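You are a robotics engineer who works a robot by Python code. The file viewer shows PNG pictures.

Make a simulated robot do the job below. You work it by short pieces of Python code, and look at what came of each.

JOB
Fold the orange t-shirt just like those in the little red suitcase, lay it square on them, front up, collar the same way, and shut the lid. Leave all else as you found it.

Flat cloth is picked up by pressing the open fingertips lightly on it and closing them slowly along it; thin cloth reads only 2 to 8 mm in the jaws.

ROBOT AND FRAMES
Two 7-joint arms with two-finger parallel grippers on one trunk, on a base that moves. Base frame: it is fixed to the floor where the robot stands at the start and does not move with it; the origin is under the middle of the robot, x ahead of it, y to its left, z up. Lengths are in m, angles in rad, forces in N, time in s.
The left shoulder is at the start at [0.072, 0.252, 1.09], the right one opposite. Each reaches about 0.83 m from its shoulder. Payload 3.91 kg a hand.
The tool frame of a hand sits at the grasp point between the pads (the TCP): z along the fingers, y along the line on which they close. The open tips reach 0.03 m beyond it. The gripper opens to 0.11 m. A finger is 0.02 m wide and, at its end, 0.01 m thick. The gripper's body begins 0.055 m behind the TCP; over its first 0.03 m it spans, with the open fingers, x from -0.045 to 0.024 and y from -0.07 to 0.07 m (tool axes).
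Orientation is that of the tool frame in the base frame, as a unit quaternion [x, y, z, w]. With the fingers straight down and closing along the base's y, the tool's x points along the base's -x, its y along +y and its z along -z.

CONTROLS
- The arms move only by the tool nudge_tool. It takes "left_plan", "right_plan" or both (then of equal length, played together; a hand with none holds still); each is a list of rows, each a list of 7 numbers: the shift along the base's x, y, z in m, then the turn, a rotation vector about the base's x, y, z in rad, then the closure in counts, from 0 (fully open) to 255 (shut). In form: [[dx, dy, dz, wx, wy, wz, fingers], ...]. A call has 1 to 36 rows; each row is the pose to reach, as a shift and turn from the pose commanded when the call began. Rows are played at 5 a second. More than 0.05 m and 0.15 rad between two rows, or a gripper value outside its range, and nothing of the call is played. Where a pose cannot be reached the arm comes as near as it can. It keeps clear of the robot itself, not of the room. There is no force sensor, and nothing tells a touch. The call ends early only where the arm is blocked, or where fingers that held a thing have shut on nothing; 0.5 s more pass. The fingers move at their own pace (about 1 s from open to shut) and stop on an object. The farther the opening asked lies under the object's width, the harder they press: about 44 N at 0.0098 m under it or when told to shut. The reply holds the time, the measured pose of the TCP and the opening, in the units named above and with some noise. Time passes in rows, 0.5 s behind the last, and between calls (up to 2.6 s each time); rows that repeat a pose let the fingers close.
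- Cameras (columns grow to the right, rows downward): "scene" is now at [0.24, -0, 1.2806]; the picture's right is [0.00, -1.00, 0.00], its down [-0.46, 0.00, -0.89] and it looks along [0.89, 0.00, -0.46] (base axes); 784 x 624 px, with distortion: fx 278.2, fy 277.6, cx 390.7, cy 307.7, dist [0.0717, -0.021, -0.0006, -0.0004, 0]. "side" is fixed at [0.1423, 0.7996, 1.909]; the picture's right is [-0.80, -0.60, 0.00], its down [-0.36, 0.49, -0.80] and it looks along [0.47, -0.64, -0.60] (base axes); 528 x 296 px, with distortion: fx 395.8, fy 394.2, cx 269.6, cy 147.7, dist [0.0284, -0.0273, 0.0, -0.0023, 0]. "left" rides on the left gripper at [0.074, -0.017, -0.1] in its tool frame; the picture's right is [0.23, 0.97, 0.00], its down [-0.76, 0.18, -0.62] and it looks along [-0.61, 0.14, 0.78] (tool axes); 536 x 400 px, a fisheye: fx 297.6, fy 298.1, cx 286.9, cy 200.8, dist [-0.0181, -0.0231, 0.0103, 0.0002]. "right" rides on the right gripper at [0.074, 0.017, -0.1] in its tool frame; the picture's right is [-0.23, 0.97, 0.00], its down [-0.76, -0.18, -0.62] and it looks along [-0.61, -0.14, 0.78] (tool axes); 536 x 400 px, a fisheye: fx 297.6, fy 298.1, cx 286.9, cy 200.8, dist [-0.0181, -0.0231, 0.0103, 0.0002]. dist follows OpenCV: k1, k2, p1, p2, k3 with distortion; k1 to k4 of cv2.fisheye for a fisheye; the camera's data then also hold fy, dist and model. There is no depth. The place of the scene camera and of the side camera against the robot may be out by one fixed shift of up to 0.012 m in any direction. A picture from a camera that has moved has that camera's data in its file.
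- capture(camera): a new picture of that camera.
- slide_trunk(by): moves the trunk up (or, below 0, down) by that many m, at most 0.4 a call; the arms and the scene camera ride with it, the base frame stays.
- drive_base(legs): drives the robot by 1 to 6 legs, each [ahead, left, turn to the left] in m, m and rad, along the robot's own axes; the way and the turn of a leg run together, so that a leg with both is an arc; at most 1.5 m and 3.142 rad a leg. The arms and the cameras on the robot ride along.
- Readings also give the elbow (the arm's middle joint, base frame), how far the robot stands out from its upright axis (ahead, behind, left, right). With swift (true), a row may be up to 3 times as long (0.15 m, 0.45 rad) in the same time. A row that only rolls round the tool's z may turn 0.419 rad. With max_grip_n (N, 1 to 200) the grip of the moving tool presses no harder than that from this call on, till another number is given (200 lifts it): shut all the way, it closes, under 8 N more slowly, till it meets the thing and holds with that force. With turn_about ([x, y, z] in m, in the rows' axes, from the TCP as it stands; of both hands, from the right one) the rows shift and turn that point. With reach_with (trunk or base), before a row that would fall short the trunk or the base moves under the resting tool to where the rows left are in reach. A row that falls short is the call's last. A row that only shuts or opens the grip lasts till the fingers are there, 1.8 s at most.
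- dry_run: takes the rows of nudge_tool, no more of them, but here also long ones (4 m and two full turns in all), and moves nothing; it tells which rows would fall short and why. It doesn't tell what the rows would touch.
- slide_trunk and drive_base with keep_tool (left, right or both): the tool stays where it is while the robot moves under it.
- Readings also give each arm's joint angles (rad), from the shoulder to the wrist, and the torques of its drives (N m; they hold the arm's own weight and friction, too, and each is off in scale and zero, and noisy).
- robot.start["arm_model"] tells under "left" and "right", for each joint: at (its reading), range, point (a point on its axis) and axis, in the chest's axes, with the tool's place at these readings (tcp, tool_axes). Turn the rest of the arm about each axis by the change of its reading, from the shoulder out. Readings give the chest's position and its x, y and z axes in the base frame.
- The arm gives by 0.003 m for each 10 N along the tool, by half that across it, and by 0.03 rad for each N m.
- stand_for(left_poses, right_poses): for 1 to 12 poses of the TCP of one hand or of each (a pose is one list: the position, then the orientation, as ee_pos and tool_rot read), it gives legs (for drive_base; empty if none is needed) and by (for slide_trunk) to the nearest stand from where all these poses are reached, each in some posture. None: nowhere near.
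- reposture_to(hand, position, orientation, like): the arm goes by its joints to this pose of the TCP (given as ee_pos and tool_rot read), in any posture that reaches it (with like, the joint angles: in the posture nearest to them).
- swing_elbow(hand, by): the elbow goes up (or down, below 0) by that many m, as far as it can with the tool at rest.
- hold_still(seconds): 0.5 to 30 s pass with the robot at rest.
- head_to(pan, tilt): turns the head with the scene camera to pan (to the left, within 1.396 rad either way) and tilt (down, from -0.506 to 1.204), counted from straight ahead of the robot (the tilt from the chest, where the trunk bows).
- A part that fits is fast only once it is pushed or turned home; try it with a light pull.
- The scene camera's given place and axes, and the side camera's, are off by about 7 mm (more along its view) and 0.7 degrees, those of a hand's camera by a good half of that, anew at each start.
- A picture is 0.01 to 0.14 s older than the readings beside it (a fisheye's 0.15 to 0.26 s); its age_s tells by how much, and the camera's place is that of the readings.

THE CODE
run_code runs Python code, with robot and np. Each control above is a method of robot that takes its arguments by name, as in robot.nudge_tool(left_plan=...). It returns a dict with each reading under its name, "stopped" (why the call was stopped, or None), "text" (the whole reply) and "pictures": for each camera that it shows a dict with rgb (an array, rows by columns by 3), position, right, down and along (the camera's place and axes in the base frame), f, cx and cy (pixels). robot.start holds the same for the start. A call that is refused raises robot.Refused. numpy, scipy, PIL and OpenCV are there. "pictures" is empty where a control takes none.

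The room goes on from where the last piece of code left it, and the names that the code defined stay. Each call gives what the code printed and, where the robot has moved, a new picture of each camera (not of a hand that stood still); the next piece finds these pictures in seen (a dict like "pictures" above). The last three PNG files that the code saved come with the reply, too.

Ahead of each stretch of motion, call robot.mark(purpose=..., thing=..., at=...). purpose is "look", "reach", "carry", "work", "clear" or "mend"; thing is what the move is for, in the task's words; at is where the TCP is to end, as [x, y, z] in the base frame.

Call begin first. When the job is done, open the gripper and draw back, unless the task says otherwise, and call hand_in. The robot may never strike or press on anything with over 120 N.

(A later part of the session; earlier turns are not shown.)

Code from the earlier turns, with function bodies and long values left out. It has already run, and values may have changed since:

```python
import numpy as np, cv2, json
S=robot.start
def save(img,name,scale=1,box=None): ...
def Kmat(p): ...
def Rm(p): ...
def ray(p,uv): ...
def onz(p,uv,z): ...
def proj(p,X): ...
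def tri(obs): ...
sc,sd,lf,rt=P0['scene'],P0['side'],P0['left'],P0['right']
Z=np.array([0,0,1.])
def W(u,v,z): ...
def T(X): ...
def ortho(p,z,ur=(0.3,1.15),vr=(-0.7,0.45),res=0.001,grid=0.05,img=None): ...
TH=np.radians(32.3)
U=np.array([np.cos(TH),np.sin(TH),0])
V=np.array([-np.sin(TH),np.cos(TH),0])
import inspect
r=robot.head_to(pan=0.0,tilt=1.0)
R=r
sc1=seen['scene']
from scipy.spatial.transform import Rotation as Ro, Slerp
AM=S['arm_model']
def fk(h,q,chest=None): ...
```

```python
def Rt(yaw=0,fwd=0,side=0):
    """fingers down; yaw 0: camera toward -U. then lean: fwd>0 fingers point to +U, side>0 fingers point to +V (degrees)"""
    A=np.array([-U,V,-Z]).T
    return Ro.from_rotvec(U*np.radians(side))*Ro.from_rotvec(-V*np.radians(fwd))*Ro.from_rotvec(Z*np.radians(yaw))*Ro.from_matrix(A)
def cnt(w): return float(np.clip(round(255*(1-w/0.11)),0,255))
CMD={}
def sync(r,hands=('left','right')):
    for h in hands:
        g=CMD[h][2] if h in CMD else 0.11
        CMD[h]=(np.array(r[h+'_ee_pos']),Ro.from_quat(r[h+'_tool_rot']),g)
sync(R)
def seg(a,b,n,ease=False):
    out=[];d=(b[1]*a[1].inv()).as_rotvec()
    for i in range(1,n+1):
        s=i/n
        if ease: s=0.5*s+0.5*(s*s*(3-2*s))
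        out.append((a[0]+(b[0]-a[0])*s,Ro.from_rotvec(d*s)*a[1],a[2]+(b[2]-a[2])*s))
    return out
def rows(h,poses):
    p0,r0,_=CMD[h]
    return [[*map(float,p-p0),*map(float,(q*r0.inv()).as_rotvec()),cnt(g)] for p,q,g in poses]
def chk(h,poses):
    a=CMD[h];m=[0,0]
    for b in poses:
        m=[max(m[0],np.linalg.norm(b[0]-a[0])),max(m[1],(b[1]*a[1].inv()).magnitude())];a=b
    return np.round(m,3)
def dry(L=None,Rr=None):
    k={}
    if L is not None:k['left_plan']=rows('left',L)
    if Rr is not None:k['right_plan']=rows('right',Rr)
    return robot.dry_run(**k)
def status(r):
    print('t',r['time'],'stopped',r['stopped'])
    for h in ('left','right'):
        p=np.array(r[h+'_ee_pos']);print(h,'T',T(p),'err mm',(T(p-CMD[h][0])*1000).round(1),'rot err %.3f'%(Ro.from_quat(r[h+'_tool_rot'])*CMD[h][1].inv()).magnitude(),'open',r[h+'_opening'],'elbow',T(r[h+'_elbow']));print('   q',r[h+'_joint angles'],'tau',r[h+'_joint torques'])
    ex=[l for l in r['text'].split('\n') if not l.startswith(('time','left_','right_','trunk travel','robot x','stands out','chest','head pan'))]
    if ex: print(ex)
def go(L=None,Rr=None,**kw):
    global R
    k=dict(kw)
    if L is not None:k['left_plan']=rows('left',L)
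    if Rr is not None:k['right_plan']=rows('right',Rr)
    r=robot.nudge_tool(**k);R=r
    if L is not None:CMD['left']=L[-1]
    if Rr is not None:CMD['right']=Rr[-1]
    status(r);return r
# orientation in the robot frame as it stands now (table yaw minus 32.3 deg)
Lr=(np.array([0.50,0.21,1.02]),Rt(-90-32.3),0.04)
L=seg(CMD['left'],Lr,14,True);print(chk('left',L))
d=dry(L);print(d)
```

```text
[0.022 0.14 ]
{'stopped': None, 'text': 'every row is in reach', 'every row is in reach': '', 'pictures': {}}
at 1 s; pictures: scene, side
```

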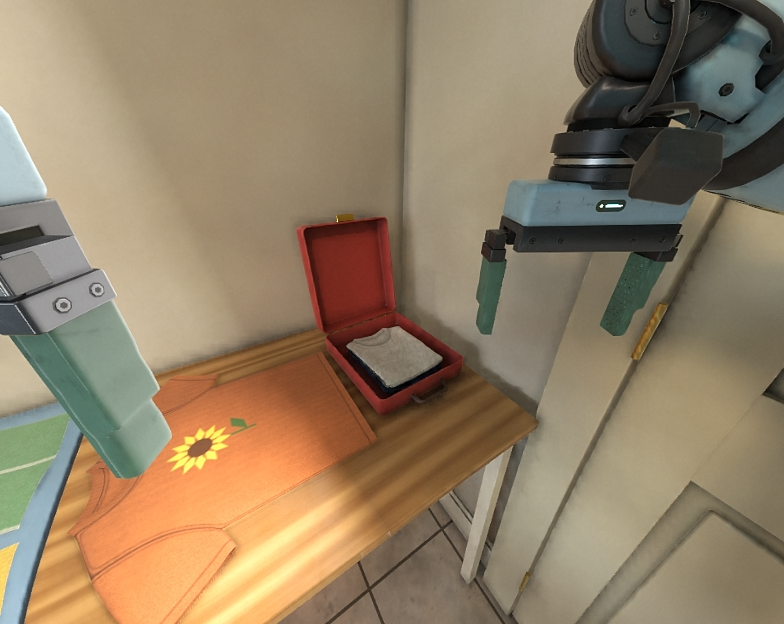

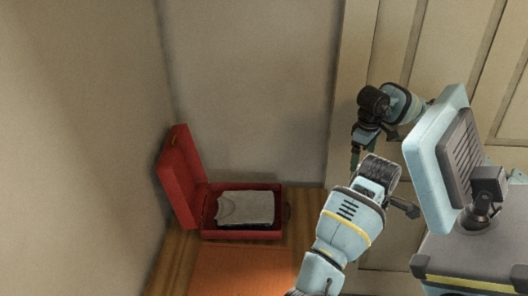

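```python
C0=(np.array(S['chest position']),np.array(S['chest axes']).T)
def chest_at(u,v,head,dz=0):
    Rz=Ro.from_rotvec(Z*(TH+np.radians(head))).as_matrix()
    return (W(u,v,dz)+Rz@C0[0],Rz@C0[1])
def ik(h,q,p,rot,chest=None,it=60):
    q=np.array(q,float);lim=np.array(AM[h]['range'])
    for _ in range(it):
        P,A,pts,axs=fk(h,q,chest)
        e=np.r_[p-P,0.3*(rot*Ro.from_matrix(A).inv()).as_rotvec()]
        if np.linalg.norm(e)<2e-4:break
        J=np.vstack([np.cross(axs,P-pts).T,0.3*axs.T])
        w=np.ones(7)
        for _2 in range(3):
            Jw=J*w;dq=w*(Jw.T@np.linalg.solve(Jw@Jw.T+1e-4*np.eye(6),e))
            bad=((q+dq<lim[:,0])|(q+dq>lim[:,1]))&(w>0)
            if not bad.any():break
            w[bad]=0
        dq*=min(1,0.2/max(abs(dq).max(),1e-9));q=np.clip(q+dq,lim[:,0],lim[:,1])
    P,A,pts,axs=fk(h,q,chest)
    return q,np.linalg.norm(e),pts
def sim(h,keys,chest,q=None,n=8):
    q=np.array(R[h+'_joint angles']) if q is None else q
    P,A,_,_=fk(h,q,chest);a=(P,Ro.from_matrix(A),0)
    for k in keys:
        b=(W(*k[:3]),Rt(*k[3:]),0);em=0
        for s in seg(a,b,n):
            q,e,pts=ik(h,q,s[0],s[1],chest);em=max(em,e)
        print(h,k,'q',q.round(2),'err %.4f'%em,'elbow',T(pts[3]).round(2));a=b
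    return q
ch=chest_at(0.13,-0.075,0)
sim('left',[(0.63,0.135,1.02,-90),(0.783,0.115,0.81,-90),(0.77,0.115,1.17,-90,30),(0.46,0.115,0.82,-90,45)],ch)
sim('right',[(0.63,-0.28,1.02,90),(0.783,-0.285,0.81,90),(0.77,-0.285,1.17,90,30),(0.46,-0.285,0.82,90,45)],ch)
```

```text
left (0.63, 0.135, 1.02, -90) q [ 2.08  0.72 -1.17  1.8   1.64 -1.95 -0.48] err 0.0001 elbow [0.47 0.37 1.1 ]
left (0.783, 0.115, 0.81, -90) q [ 1.85  0.36 -1.36  1.    1.31 -1.54 -0.96] err 0.0000 elbow [0.52 0.27 1.02]
left (0.77, 0.115, 1.17, -90, 30) q [ 2.35  0.49 -1.18  1.36  1.27 -1.76 -0.78] err 0.0001 elbow [0.5  0.31 1.18]
left (0.46, 0.115, 0.82, -90, 45) q [ 2.19  0.34 -2.52  2.5   0.31 -1.65  0.93] err 0.0654 elbow [0.52 0.27 1.09]
right (0.63, -0.28, 1.02, 90) q [ 2.08  0.64 -1.16  2.1  -1.45  1.96 -2.96] err 0.1296 elbow [ 0.49 -0.5   1.1 ]
right (0.783, -0.285, 0.81, 90) q [ 2.08  0.64 -1.16  1.89 -1.45  1.96 -2.96] err 0.3206 elbow [ 0.49 -0.5   1.1 ]
right (0.77, -0.285, 1.17, 90, 30) q [ 2.28  0.6  -1.22  1.99 -1.94  1.83 -2.96] err 0.2921 elbow [ 0.49 -0.49  1.15]
right (0.46, -0.285, 0.82, 90, 45) q [ 1.85  0.77 -1.87  2.49 -2.65  1.68 -2.88] err 0.1713 elbow [ 0.45 -0.54  1.02]
at 1 s; pictures: none, as the robot has not moved
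```

```python
robot.mark(purpose="reach",thing="orange t-shirt",at=Lr[0].tolist())
go(L)
P1=dict(R['pictures'])
robot.mark(purpose="look",thing="orange t-shirt and table edge",at=Lr[0].tolist())
R=robot.head_to(pan=0.0,tilt=1.0)
print(R['head pan, tilt'],R['stands out'],R['text'][-60:])
```

```text
t 4.3 stopped None
left T [ 0.5351 -0.09    1.0193] err mm [ 0.3 -0.3 -0.7] rot err 0.006 open 0.04 elbow [0.5253 0.2098 1.1381]
   q [2.267, 0.752, -1.429, 1.792, 1.752, -1.792, -0.499] tau [20.39, -0.74, 7.65, -0.74, -0.05, 0.14, 0.16]
right T [ 0.3229 -0.3783  1.1533] err mm [0. 0. 0.] rot err 0.000 open 0.11 elbow [ 0.088  -0.5219  1.2031]
   q [2.456, 0.527, -1.276, 1.616, -1.216, 2.005, -1.927] tau [15.69, -2.66, 10.01, -1.28, 0.28, 0.12, 0.11]
["left joints allow a turn about the tool's z of: [2.443, -3.491]"]
[0.0, 1.0] [0.56, 0.3, 0.53, 0.47] 1.0, 0.0], [0.5067, 0.0, 0.8621]]
head pan, tilt: [0.0, 1.0]
at 6 s; pictures: scene, left, side
```

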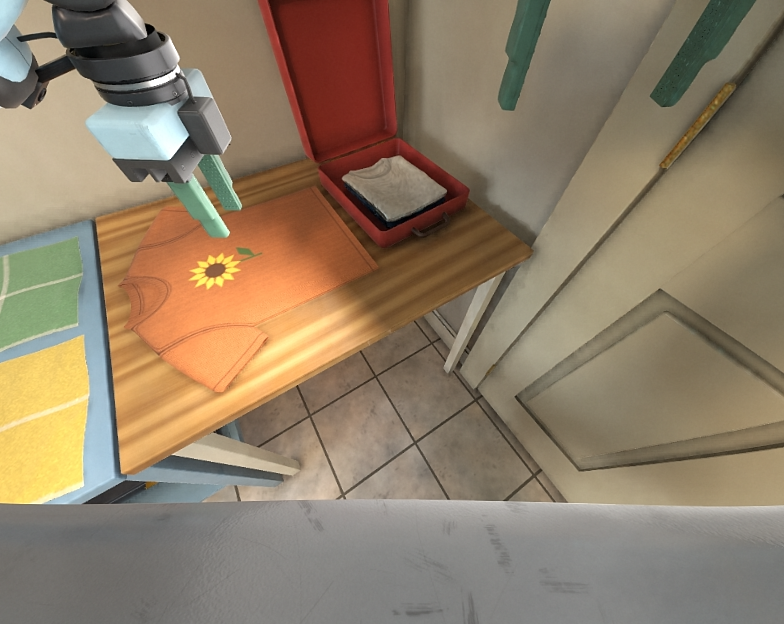

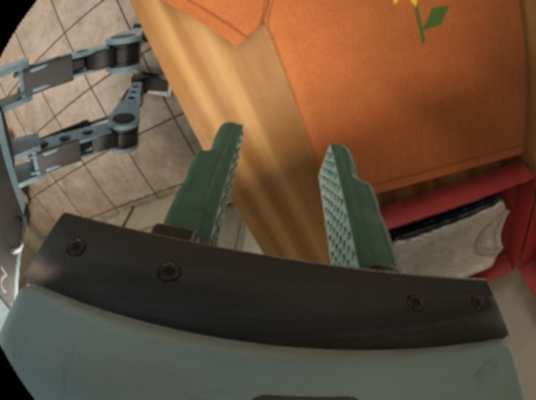

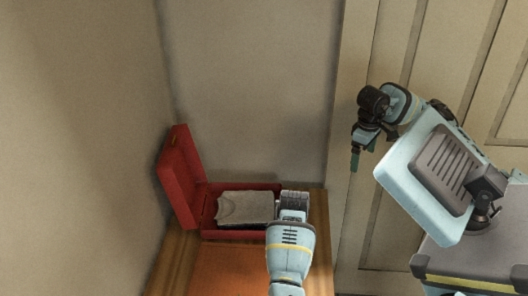

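```python
sc2=seen['scene'];lf2=seen['left'];sd2=seen['side']
save(lf2['rgb'],'a.png',4,(0,0,270,320))
save(ortho(sc2,0.78,ur=(0.3,1.03),vr=(-0.65,0.35),res=0.0008),'b.png')
save(ortho(lf2,0.0,ur=(-0.5,0.8),vr=(-0.7,0.5),res=0.0015,grid=0.1),'c.png')
print(sc2['position'],lf2['position'])
print('tbl leg L',T(onz(sc2,(296,470),0)),'R',T(onz(sc2,(450,372),0)),'blue leg',T(onz(sc2,(282,478),0)))
print('door bottom',T(onz(sc2,[(480,390),(555,490)],0)))
print('chest edge ray',ray(sc2,(390,500)),onz(sc2,(390,500),1.15))
```

```text
[ 0.2111 -0.      1.2297] [0.4834 0.2838 1.1194]
tbl leg L [0.4225 0.1523 0.    ] R [ 0.4068 -0.5762  0.    ] blue leg [0.4269 0.2042 0.    ]
door bottom [[ 0.2748 -0.6353  0.    ]
 [-0.1303 -0.6166  0.    ]]
chest edge ray [-0.02305105  0.00188349 -0.99973251] [2.09262339e-01 1.50154642e-04 1.15000000e+00]
at 6 s; pictures: a.png, b.png, c.png
```

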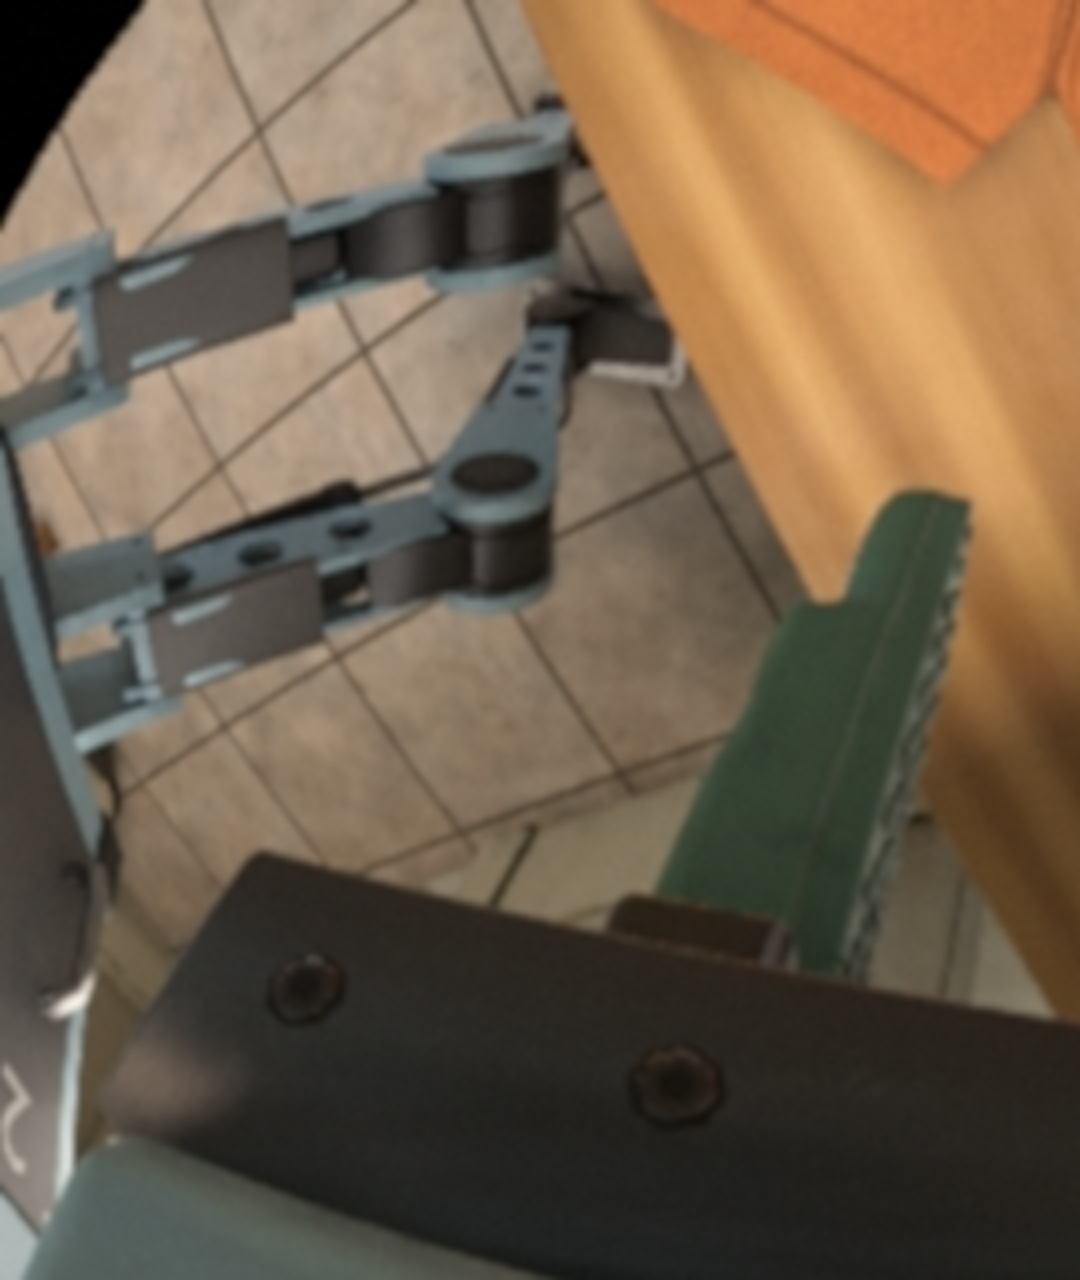

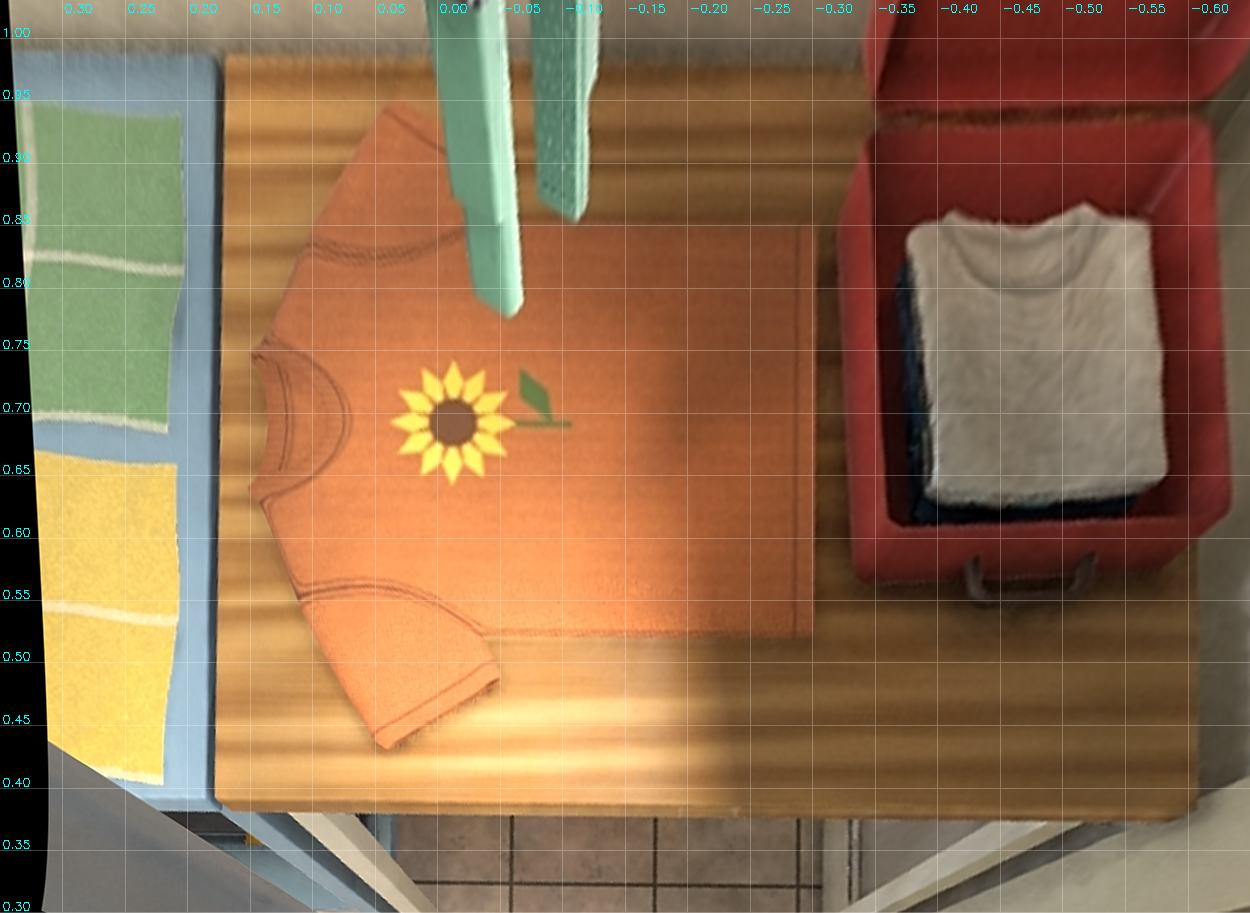

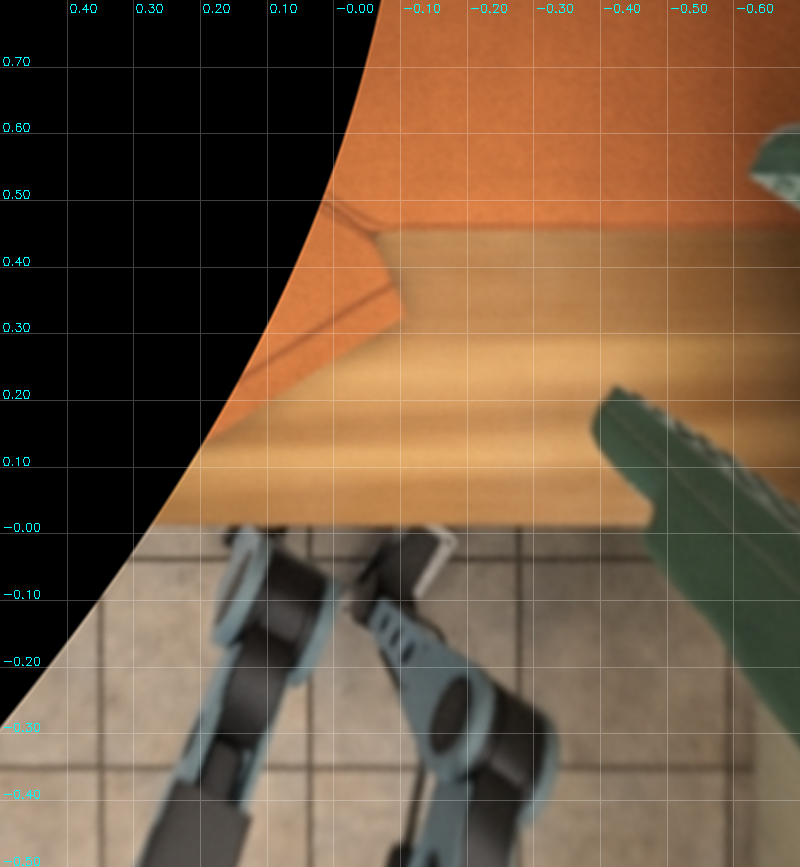

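```python
def leg_to(u,v,head):
    x,y,h=R['robot x, y, heading'];th=TH+np.radians(head)-h
    d=W(u,v,0)[:2]-[x,y];a=-(h+th/2)
    d=np.array([[np.cos(a),-np.sin(a)],[np.sin(a),np.cos(a)]])@d/np.sinc(th/2/np.pi)
    return [float(d[0]),float(d[1]),float(th)]
lg=leg_to(0.15,-0.055,0);print(lg)
robot.mark(purpose="reach",thing="orange t-shirt",at=W(0.65,0.155,1.02).tolist())
R=robot.drive_base(legs=[lg]);sync(R);status(R)
print(R['robot x, y, heading'],T([*R['robot x, y, heading'][:2],0]),R['stands out'],R['chest position'],R['chest axes'])
```

```text
[0.16267220240949487, -0.013004657481201259, 0.5657413483941683]
t 8.0 stopped None
left T [0.6512 0.1523 1.0195] err mm [0. 0. 0.] rot err 0.000 open 0.04 elbow [0.4827 0.4002 1.1381]
   q [2.267, 0.752, -1.429, 1.794, 1.751, -1.791, -0.497] tau [21.04, -1.13, 8.07, -0.93, 0.05, 0.03, 0.11]
right T [ 0.6257 -0.2051  1.1531] err mm [0. 0. 0.] rot err 0.000 open 0.11 elbow [ 0.5033 -0.452   1.2029]
   q [2.456, 0.527, -1.276, 1.616, -1.216, 2.005, -1.927] tau [15.47, -2.45, 10.02, -1.19, 0.32, 0.16, 0.1]
[0.1566, 0.035, 0.566] [ 0.1511 -0.0541  0.    ] [0.56, 0.3, 0.53, 0.47] [0.2047, 0.0615, 1.1006] [[0.7289, 0.4602, -0.5069], [-0.5338, 0.8456, 0.0001], [0.4287, 0.2705, 0.862]]
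at 8 s; pictures: scene, right, left, side
```

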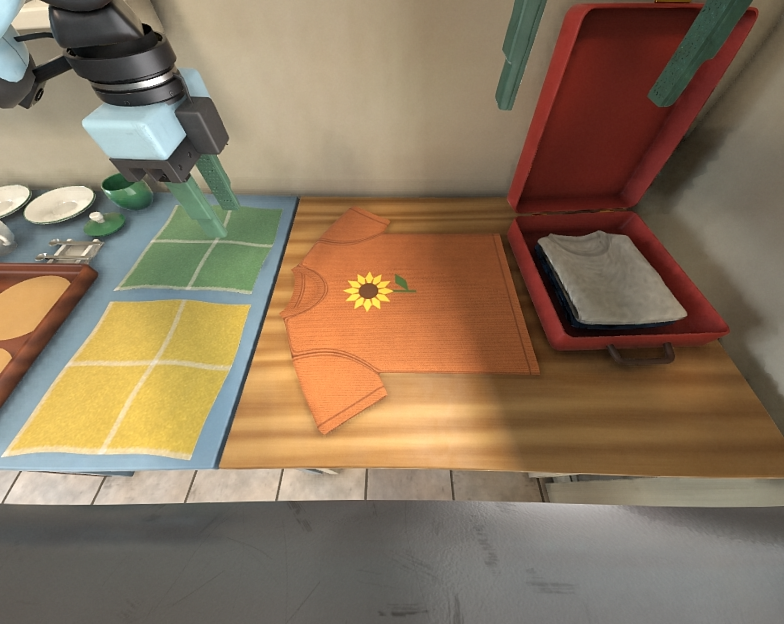

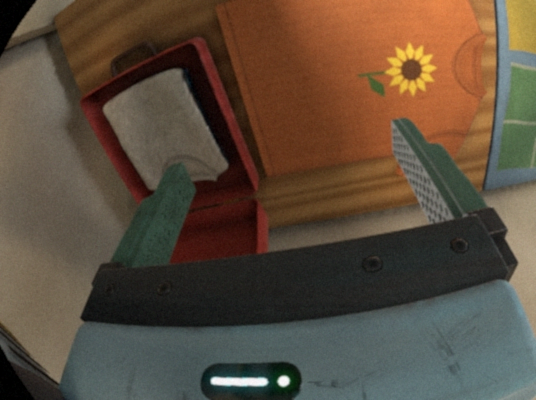

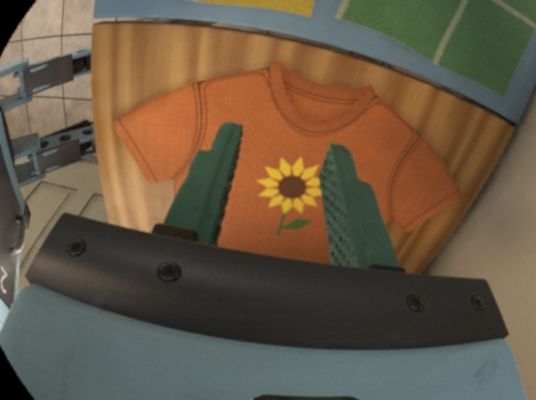

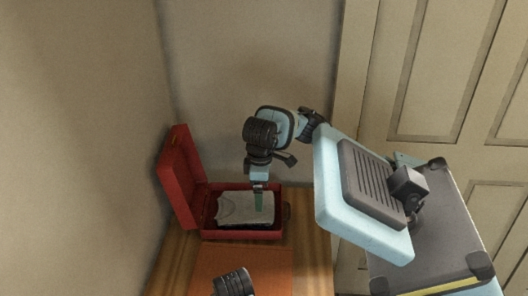

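```python
def cap(c,n=4):
    ps=[robot.capture(camera=c)['pictures'][c] for _ in range(n)]
    p=dict(ps[-1]);p['rgb']=np.mean([q['rgb'].astype(float) for q in ps],0).round().astype(np.uint8)
    for k in ('position','right','down','along'):p[k]=np.mean([q[k] for q in ps],0)
    return p
def gam(im,g=0.7): return (255*(im/255.)**g).astype(np.uint8)
sc3=cap('scene');lf3=cap('left');rt3=cap('right');sd3=cap('side')
kw=dict(ur=(0.35,1.03),vr=(-0.65,0.25),res=0.0007)
save(ortho(sc3,0.78,**kw),'a.png');save(gam(ortho(rt3,0.78,**kw)),'b.png');save(gam(ortho(lf3,0.78,**kw)),'c.png')
print(robot.capture(camera='scene')['text'][:200])
```

```text
taken
at 8 s; pictures: a.png, b.png, c.png
```

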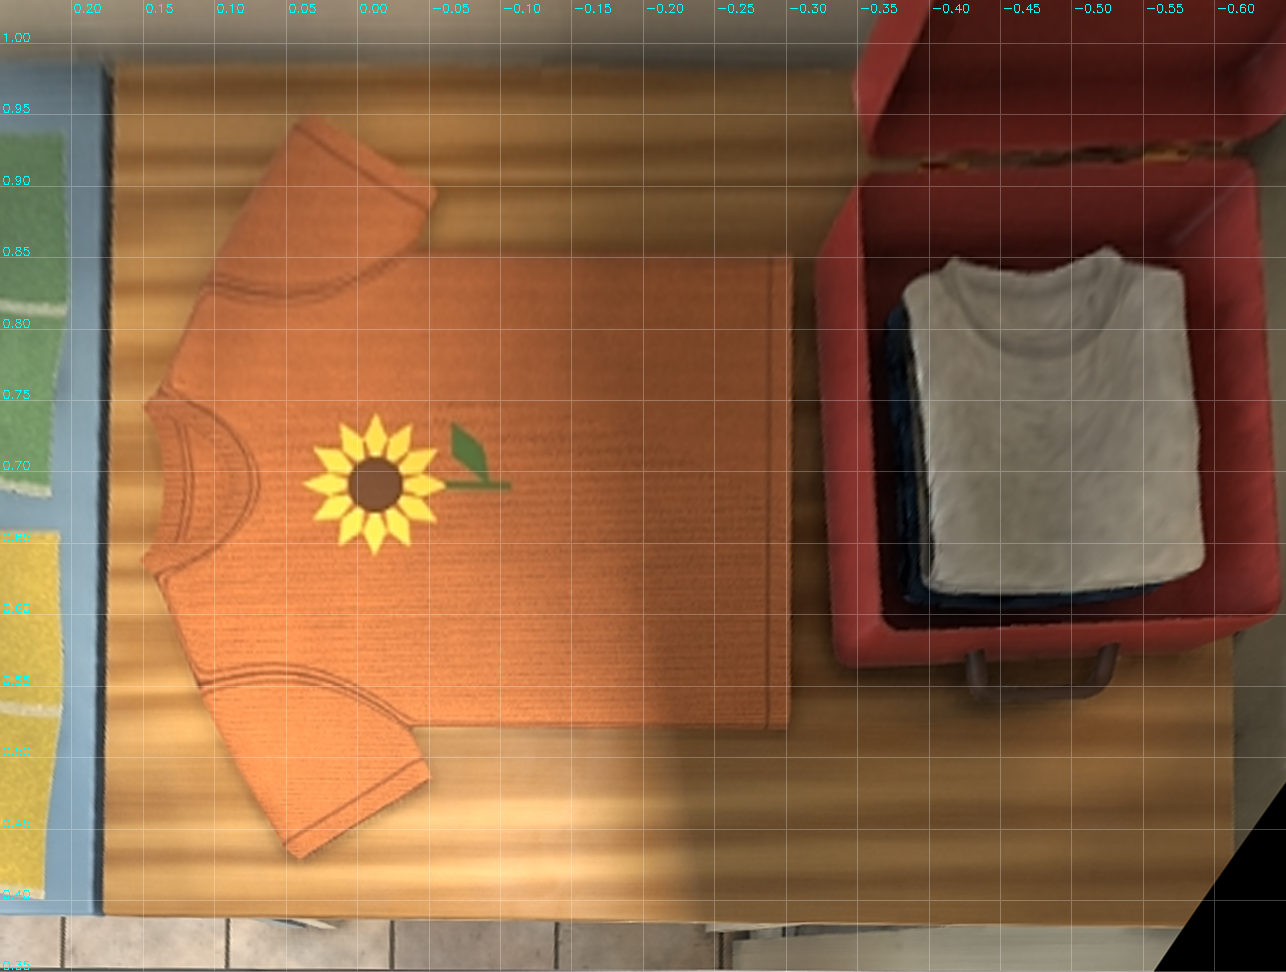

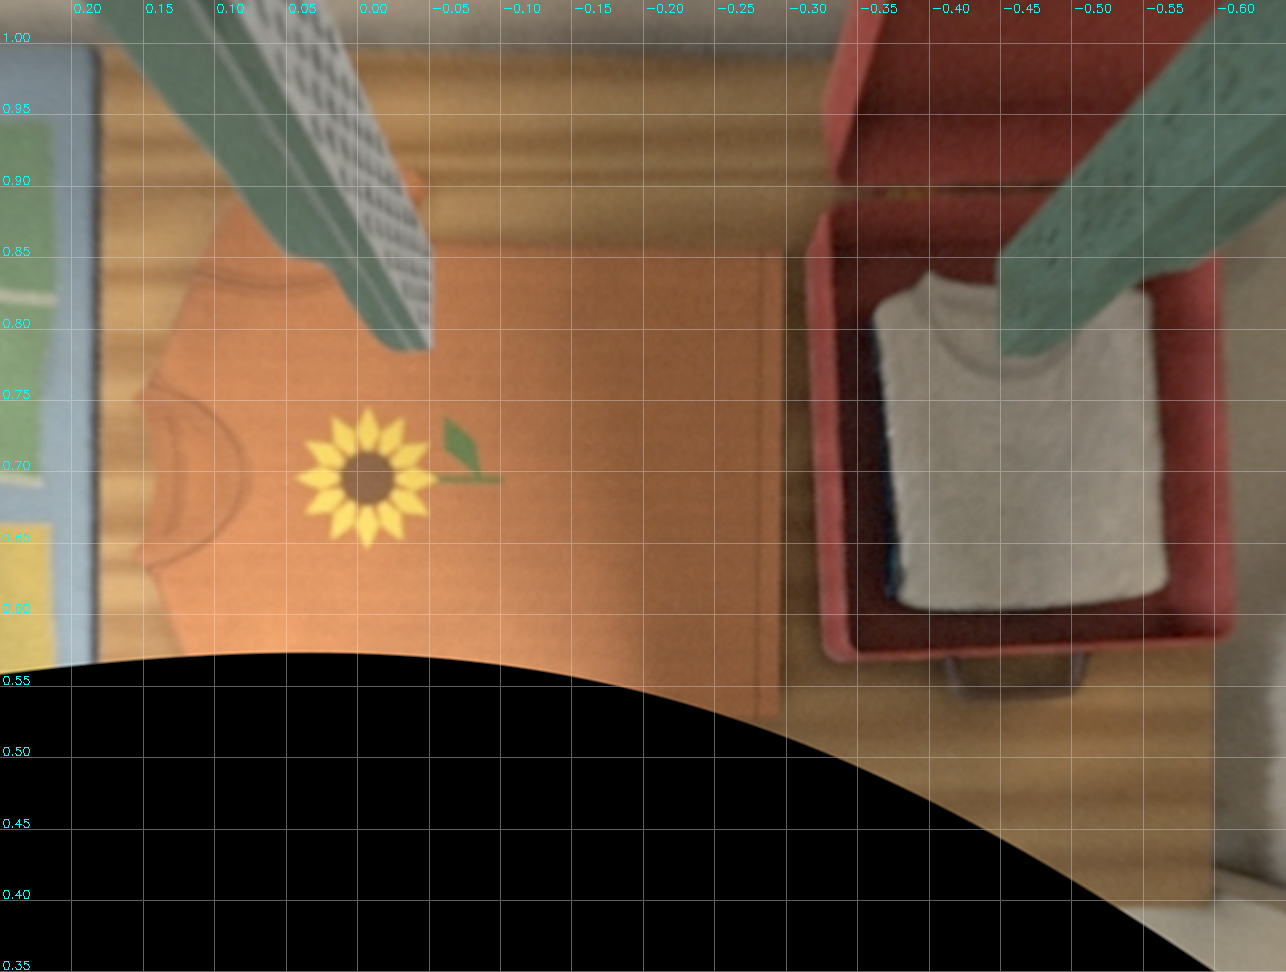

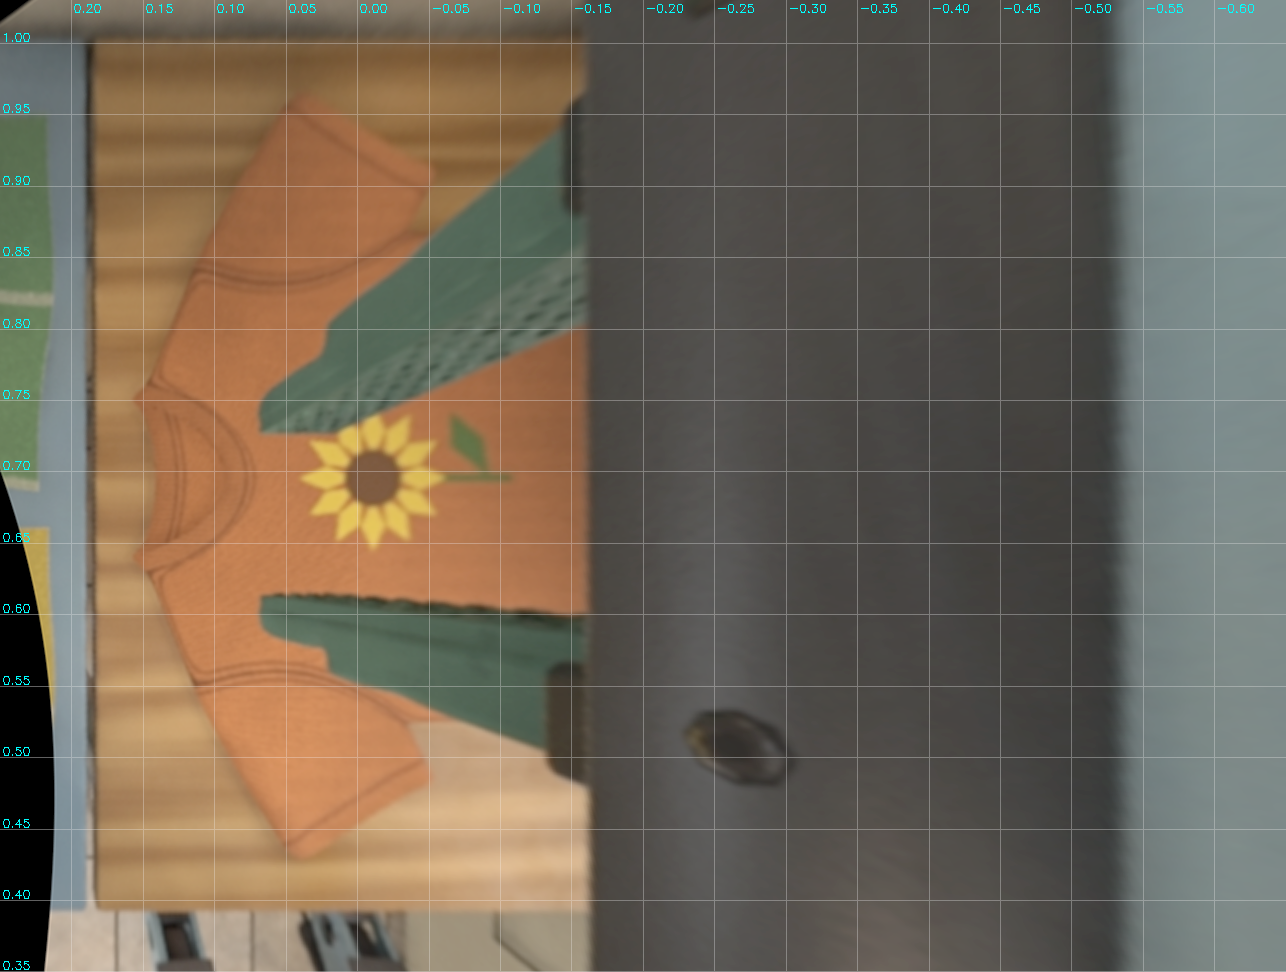

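```python
from scipy.optimize import least_squares
def patch(p,u,v,z,h,res=0.0005):
    im=ortho(p,z,ur=(u-h,u+h),vr=(v-h,v+h),res=res,grid=0).astype(np.float32)
    g=np.log(im+8).mean(2);c=np.log(im[...,0]+8)-np.log(im[...,1]+8)
    f=lambda a:cv2.GaussianBlur(a,(0,0),2.5)-cv2.GaussianBlur(a,(0,0),10)
    return np.dstack([f(g),f(c)*2]).astype(np.float32)
def match(ref,p,u,v,z=0.78,h=0.02,s=0.016,res=0.0005):
    a=patch(ref,u,v,z,h,res);b=patch(p,u,v,z,h+s,res)
    m=cv2.matchTemplate(b,a,cv2.TM_CCOEFF_NORMED);_,sc_,_,loc=cv2.minMaxLoc(m)
    du=s-loc[1]*res;dv=s-loc[0]*res
    return proj(p,W(u+du,v+dv,z)),sc_,(du,dv)
pts=dict(flower=(0.691,-0.012),stem=(0.695,-0.09),colN=(0.635,0.145),colF=(0.748,0.145),slN1=(0.435,0.042),slN2=(0.487,-0.046),slF1=(0.943,0.036),slF2=(0.893,-0.05),
 pitN=(0.522,-0.037),pitF=(0.852,-0.037),shN=(0.552,0.108),shF=(0.83,0.104),hemN=(0.522,-0.30),hemF=(0.85,-0.302))
views=dict(sc=('scene',sc),sc2=('scene',sc2),sc3=('scene',sc3),lf=('left',lf),lf2=('left',lf2),lf3=('left',lf3),rt=('right',rt),rt3=('right',rt3),sd=('side',sd3))
OB=[]
for n,(u,v) in pts.items():
    s=''
    for vn,(c,p) in views.items():
        uv=proj(p,W(u,v,0.78));H,Wd=p['rgb'].shape[:2]
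        if not(6<uv[0]<Wd-6 and 6<uv[1]<H-6):continue
        q,k,d=match(sc3,p,u,v)
        if k>0.8:OB.append((n,vn,q));s+=' %s(%.2f %+.0f %+.0f)'%(vn,k,d[0]*1e3,d[1]*1e3)
    print(n,s)
def corr(p,x):
    Rc=Rm(p);q=dict(p);q['position']=p['position']+Rc@x[:3];R2=Rc@Ro.from_rotvec(x[3:6]).as_matrix()
    q['right'],q['down'],q['along']=R2.T;return q
cams=['scene','left','right','side'];pn=list(pts);vns=list(views)
def unpack(x): return {c:x[6*i:6*i+6] for i,c in enumerate(cams)},x[24],x[25:25+2*len(pn)].reshape(-1,2),x[25+2*len(pn):].reshape(-1,3)
def res_(x):
    C,z,Pp,D=unpack(x);o=[]
    for n,vn,q in OB:
        c,p=views[vn];p=corr(p,C[c]);p['position']=p['position']+D[vns.index(vn)]
        o+=list((proj(p,W(*Pp[pn.index(n)],z))-q)/0.5)
    for c in cams:
        k=1 if c in('scene','side') else 0.55;o+=list(C[c][:3]/(0.005*k))+list(C[c][3:]/(0.008*k))
    for i,vn in enumerate(vns): o+=list(D[i]/(0.002 if views[vn][0] in('left','right') else 0.0007))
    return np.array(o)
x0=np.r_[np.zeros(24),0.78,np.array(list(pts.values())).ravel(),np.zeros(3*len(vns))]
so=least_squares(res_,x0,loss='soft_l1',x_scale=0.01);CC,z0,Pp,D=unpack(so.x)
cov=np.linalg.inv(so.jac.T@so.jac)
print('z',z0,np.sqrt(cov[24,24]),'rms',np.sqrt(np.mean(so.fun**2)))
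for c in cams:print(c,CC[c].round(4))
for n,p in zip(pn,Pp):print(n,p.round(4),(p-pts[n]).round(4))
```

```text
flower  sc(0.91 +2 +3) sc2(0.91 +1 +1) sc3(0.92 +0 +0) lf(0.81 +3 +1) lf3(0.89 +5 +1) rt3(0.90 +5 +6)
stem  sc(0.95 +1 +3) sc2(0.94 +1 +1) sc3(0.98 +0 +0) lf(0.89 +4 -1) lf2(0.95 +10 +8) lf3(0.95 +6 +1) rt(0.90 +12 +8) rt3(0.96 +5 +6)
colN  sc(0.93 +2 +4) sc2(0.92 +1 +1) sc3(0.98 +0 +0) lf3(0.84 +3 +5) rt3(0.90 +6 +6)
colF  sc2(0.82 +1 +0) sc3(0.98 +0 +0) lf3(0.91 +6 +7) rt3(0.86 +6 +6)
slN1  sc3(0.98 +0 +0) lf(0.88 +0 -2)
slN2  sc3(0.96 +0 +0) lf(0.80 +1 -1)
slF1  sc(0.85 +3 +3) sc2(0.88 +1 +0) sc3(0.94 +0 +0) lf3(0.83 +15 +7)
slF2  sc(0.82 +3 +4) sc3(0.95 +0 +0) lf3(0.81 +14 +3)
pitN  sc3(0.99 +0 +0) lf(0.83 +2 -1)
pitF  sc(0.88 +3 +3) sc3(0.99 +0 +0)
shN  sc2(0.89 +2 +1) sc3(0.98 +0 +0) lf(0.80 +0 -1) lf3(0.88 +0 +3)
shF  sc2(0.83 +1 -1) sc3(0.98 +0 +0) lf3(0.81 +9 +8) rt3(0.82 +7 +7)
hemN  sc(0.89 +1 +3) sc2(0.85 +1 +1) sc3(0.97 +0 +0)
hemF  sc3(0.84 +0 -1)
z 0.7824059946337222 0.0032193581858106987 rms 0.4511428225647878
scene [ 0.0001  0.0009  0.0005  0.0111 -0.0044 -0.0046]
left [ 0.0005  0.001   0.0058 -0.0008  0.0003  0.0033]
right [-0.0021  0.0012 -0.0002 -0.0018 -0.0001 -0.0048]
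side [ 0. -0.  0.  0.  0.  0.]
flower [ 0.6958 -0.01  ] [0.0048 0.002 ]
stem [ 0.7004 -0.0879] [0.0054 0.0021]
colN [0.6388 0.1467] [0.0038 0.0017]
colF [0.753  0.1481] [0.005  0.0031]
slN1 [0.439 0.042] [0.004 0.   ]
slN2 [ 0.4913 -0.045 ] [0.0043 0.001 ]
slF1 [0.9525 0.0404] [0.0095 0.0044]
slF2 [ 0.902  -0.0462] [0.009  0.0038]
pitN [ 0.5266 -0.0357] [0.0046 0.0013]
pitF [ 0.8598 -0.0338] [0.0078 0.0032]
shN [0.5554 0.1087] [0.0034 0.0007]
shF [0.8363 0.1078] [0.0063 0.0038]
hemN [ 0.528  -0.2984] [0.006  0.0016]
hemF [ 0.8588 -0.3005] [0.0088 0.0015]
at 8 s; pictures: none, as the robot has not moved
```

```python
def cc(c,p): return corr(p,CC[c])
kw=dict(ur=(0.53,0.93),vr=(-0.62,-0.29),res=0.0006)
ims=[gam(ortho(cc(c,p),0.81,**kw)) for c,p in (('scene',sc3),('right',rt3),('scene',sc),('side',sd))]
save(np.vstack([np.hstack(ims[:2]),np.hstack(ims[2:])]),'a.png')
save(gam(sc3['rgb'],0.55),'b.png',6,(520,215,710,355))
save(gam(sc2['rgb'],0.55),'c.png',8,(325,135,470,250))
```

```text
at 8 s; pictures: a.png, b.png, c.png
```

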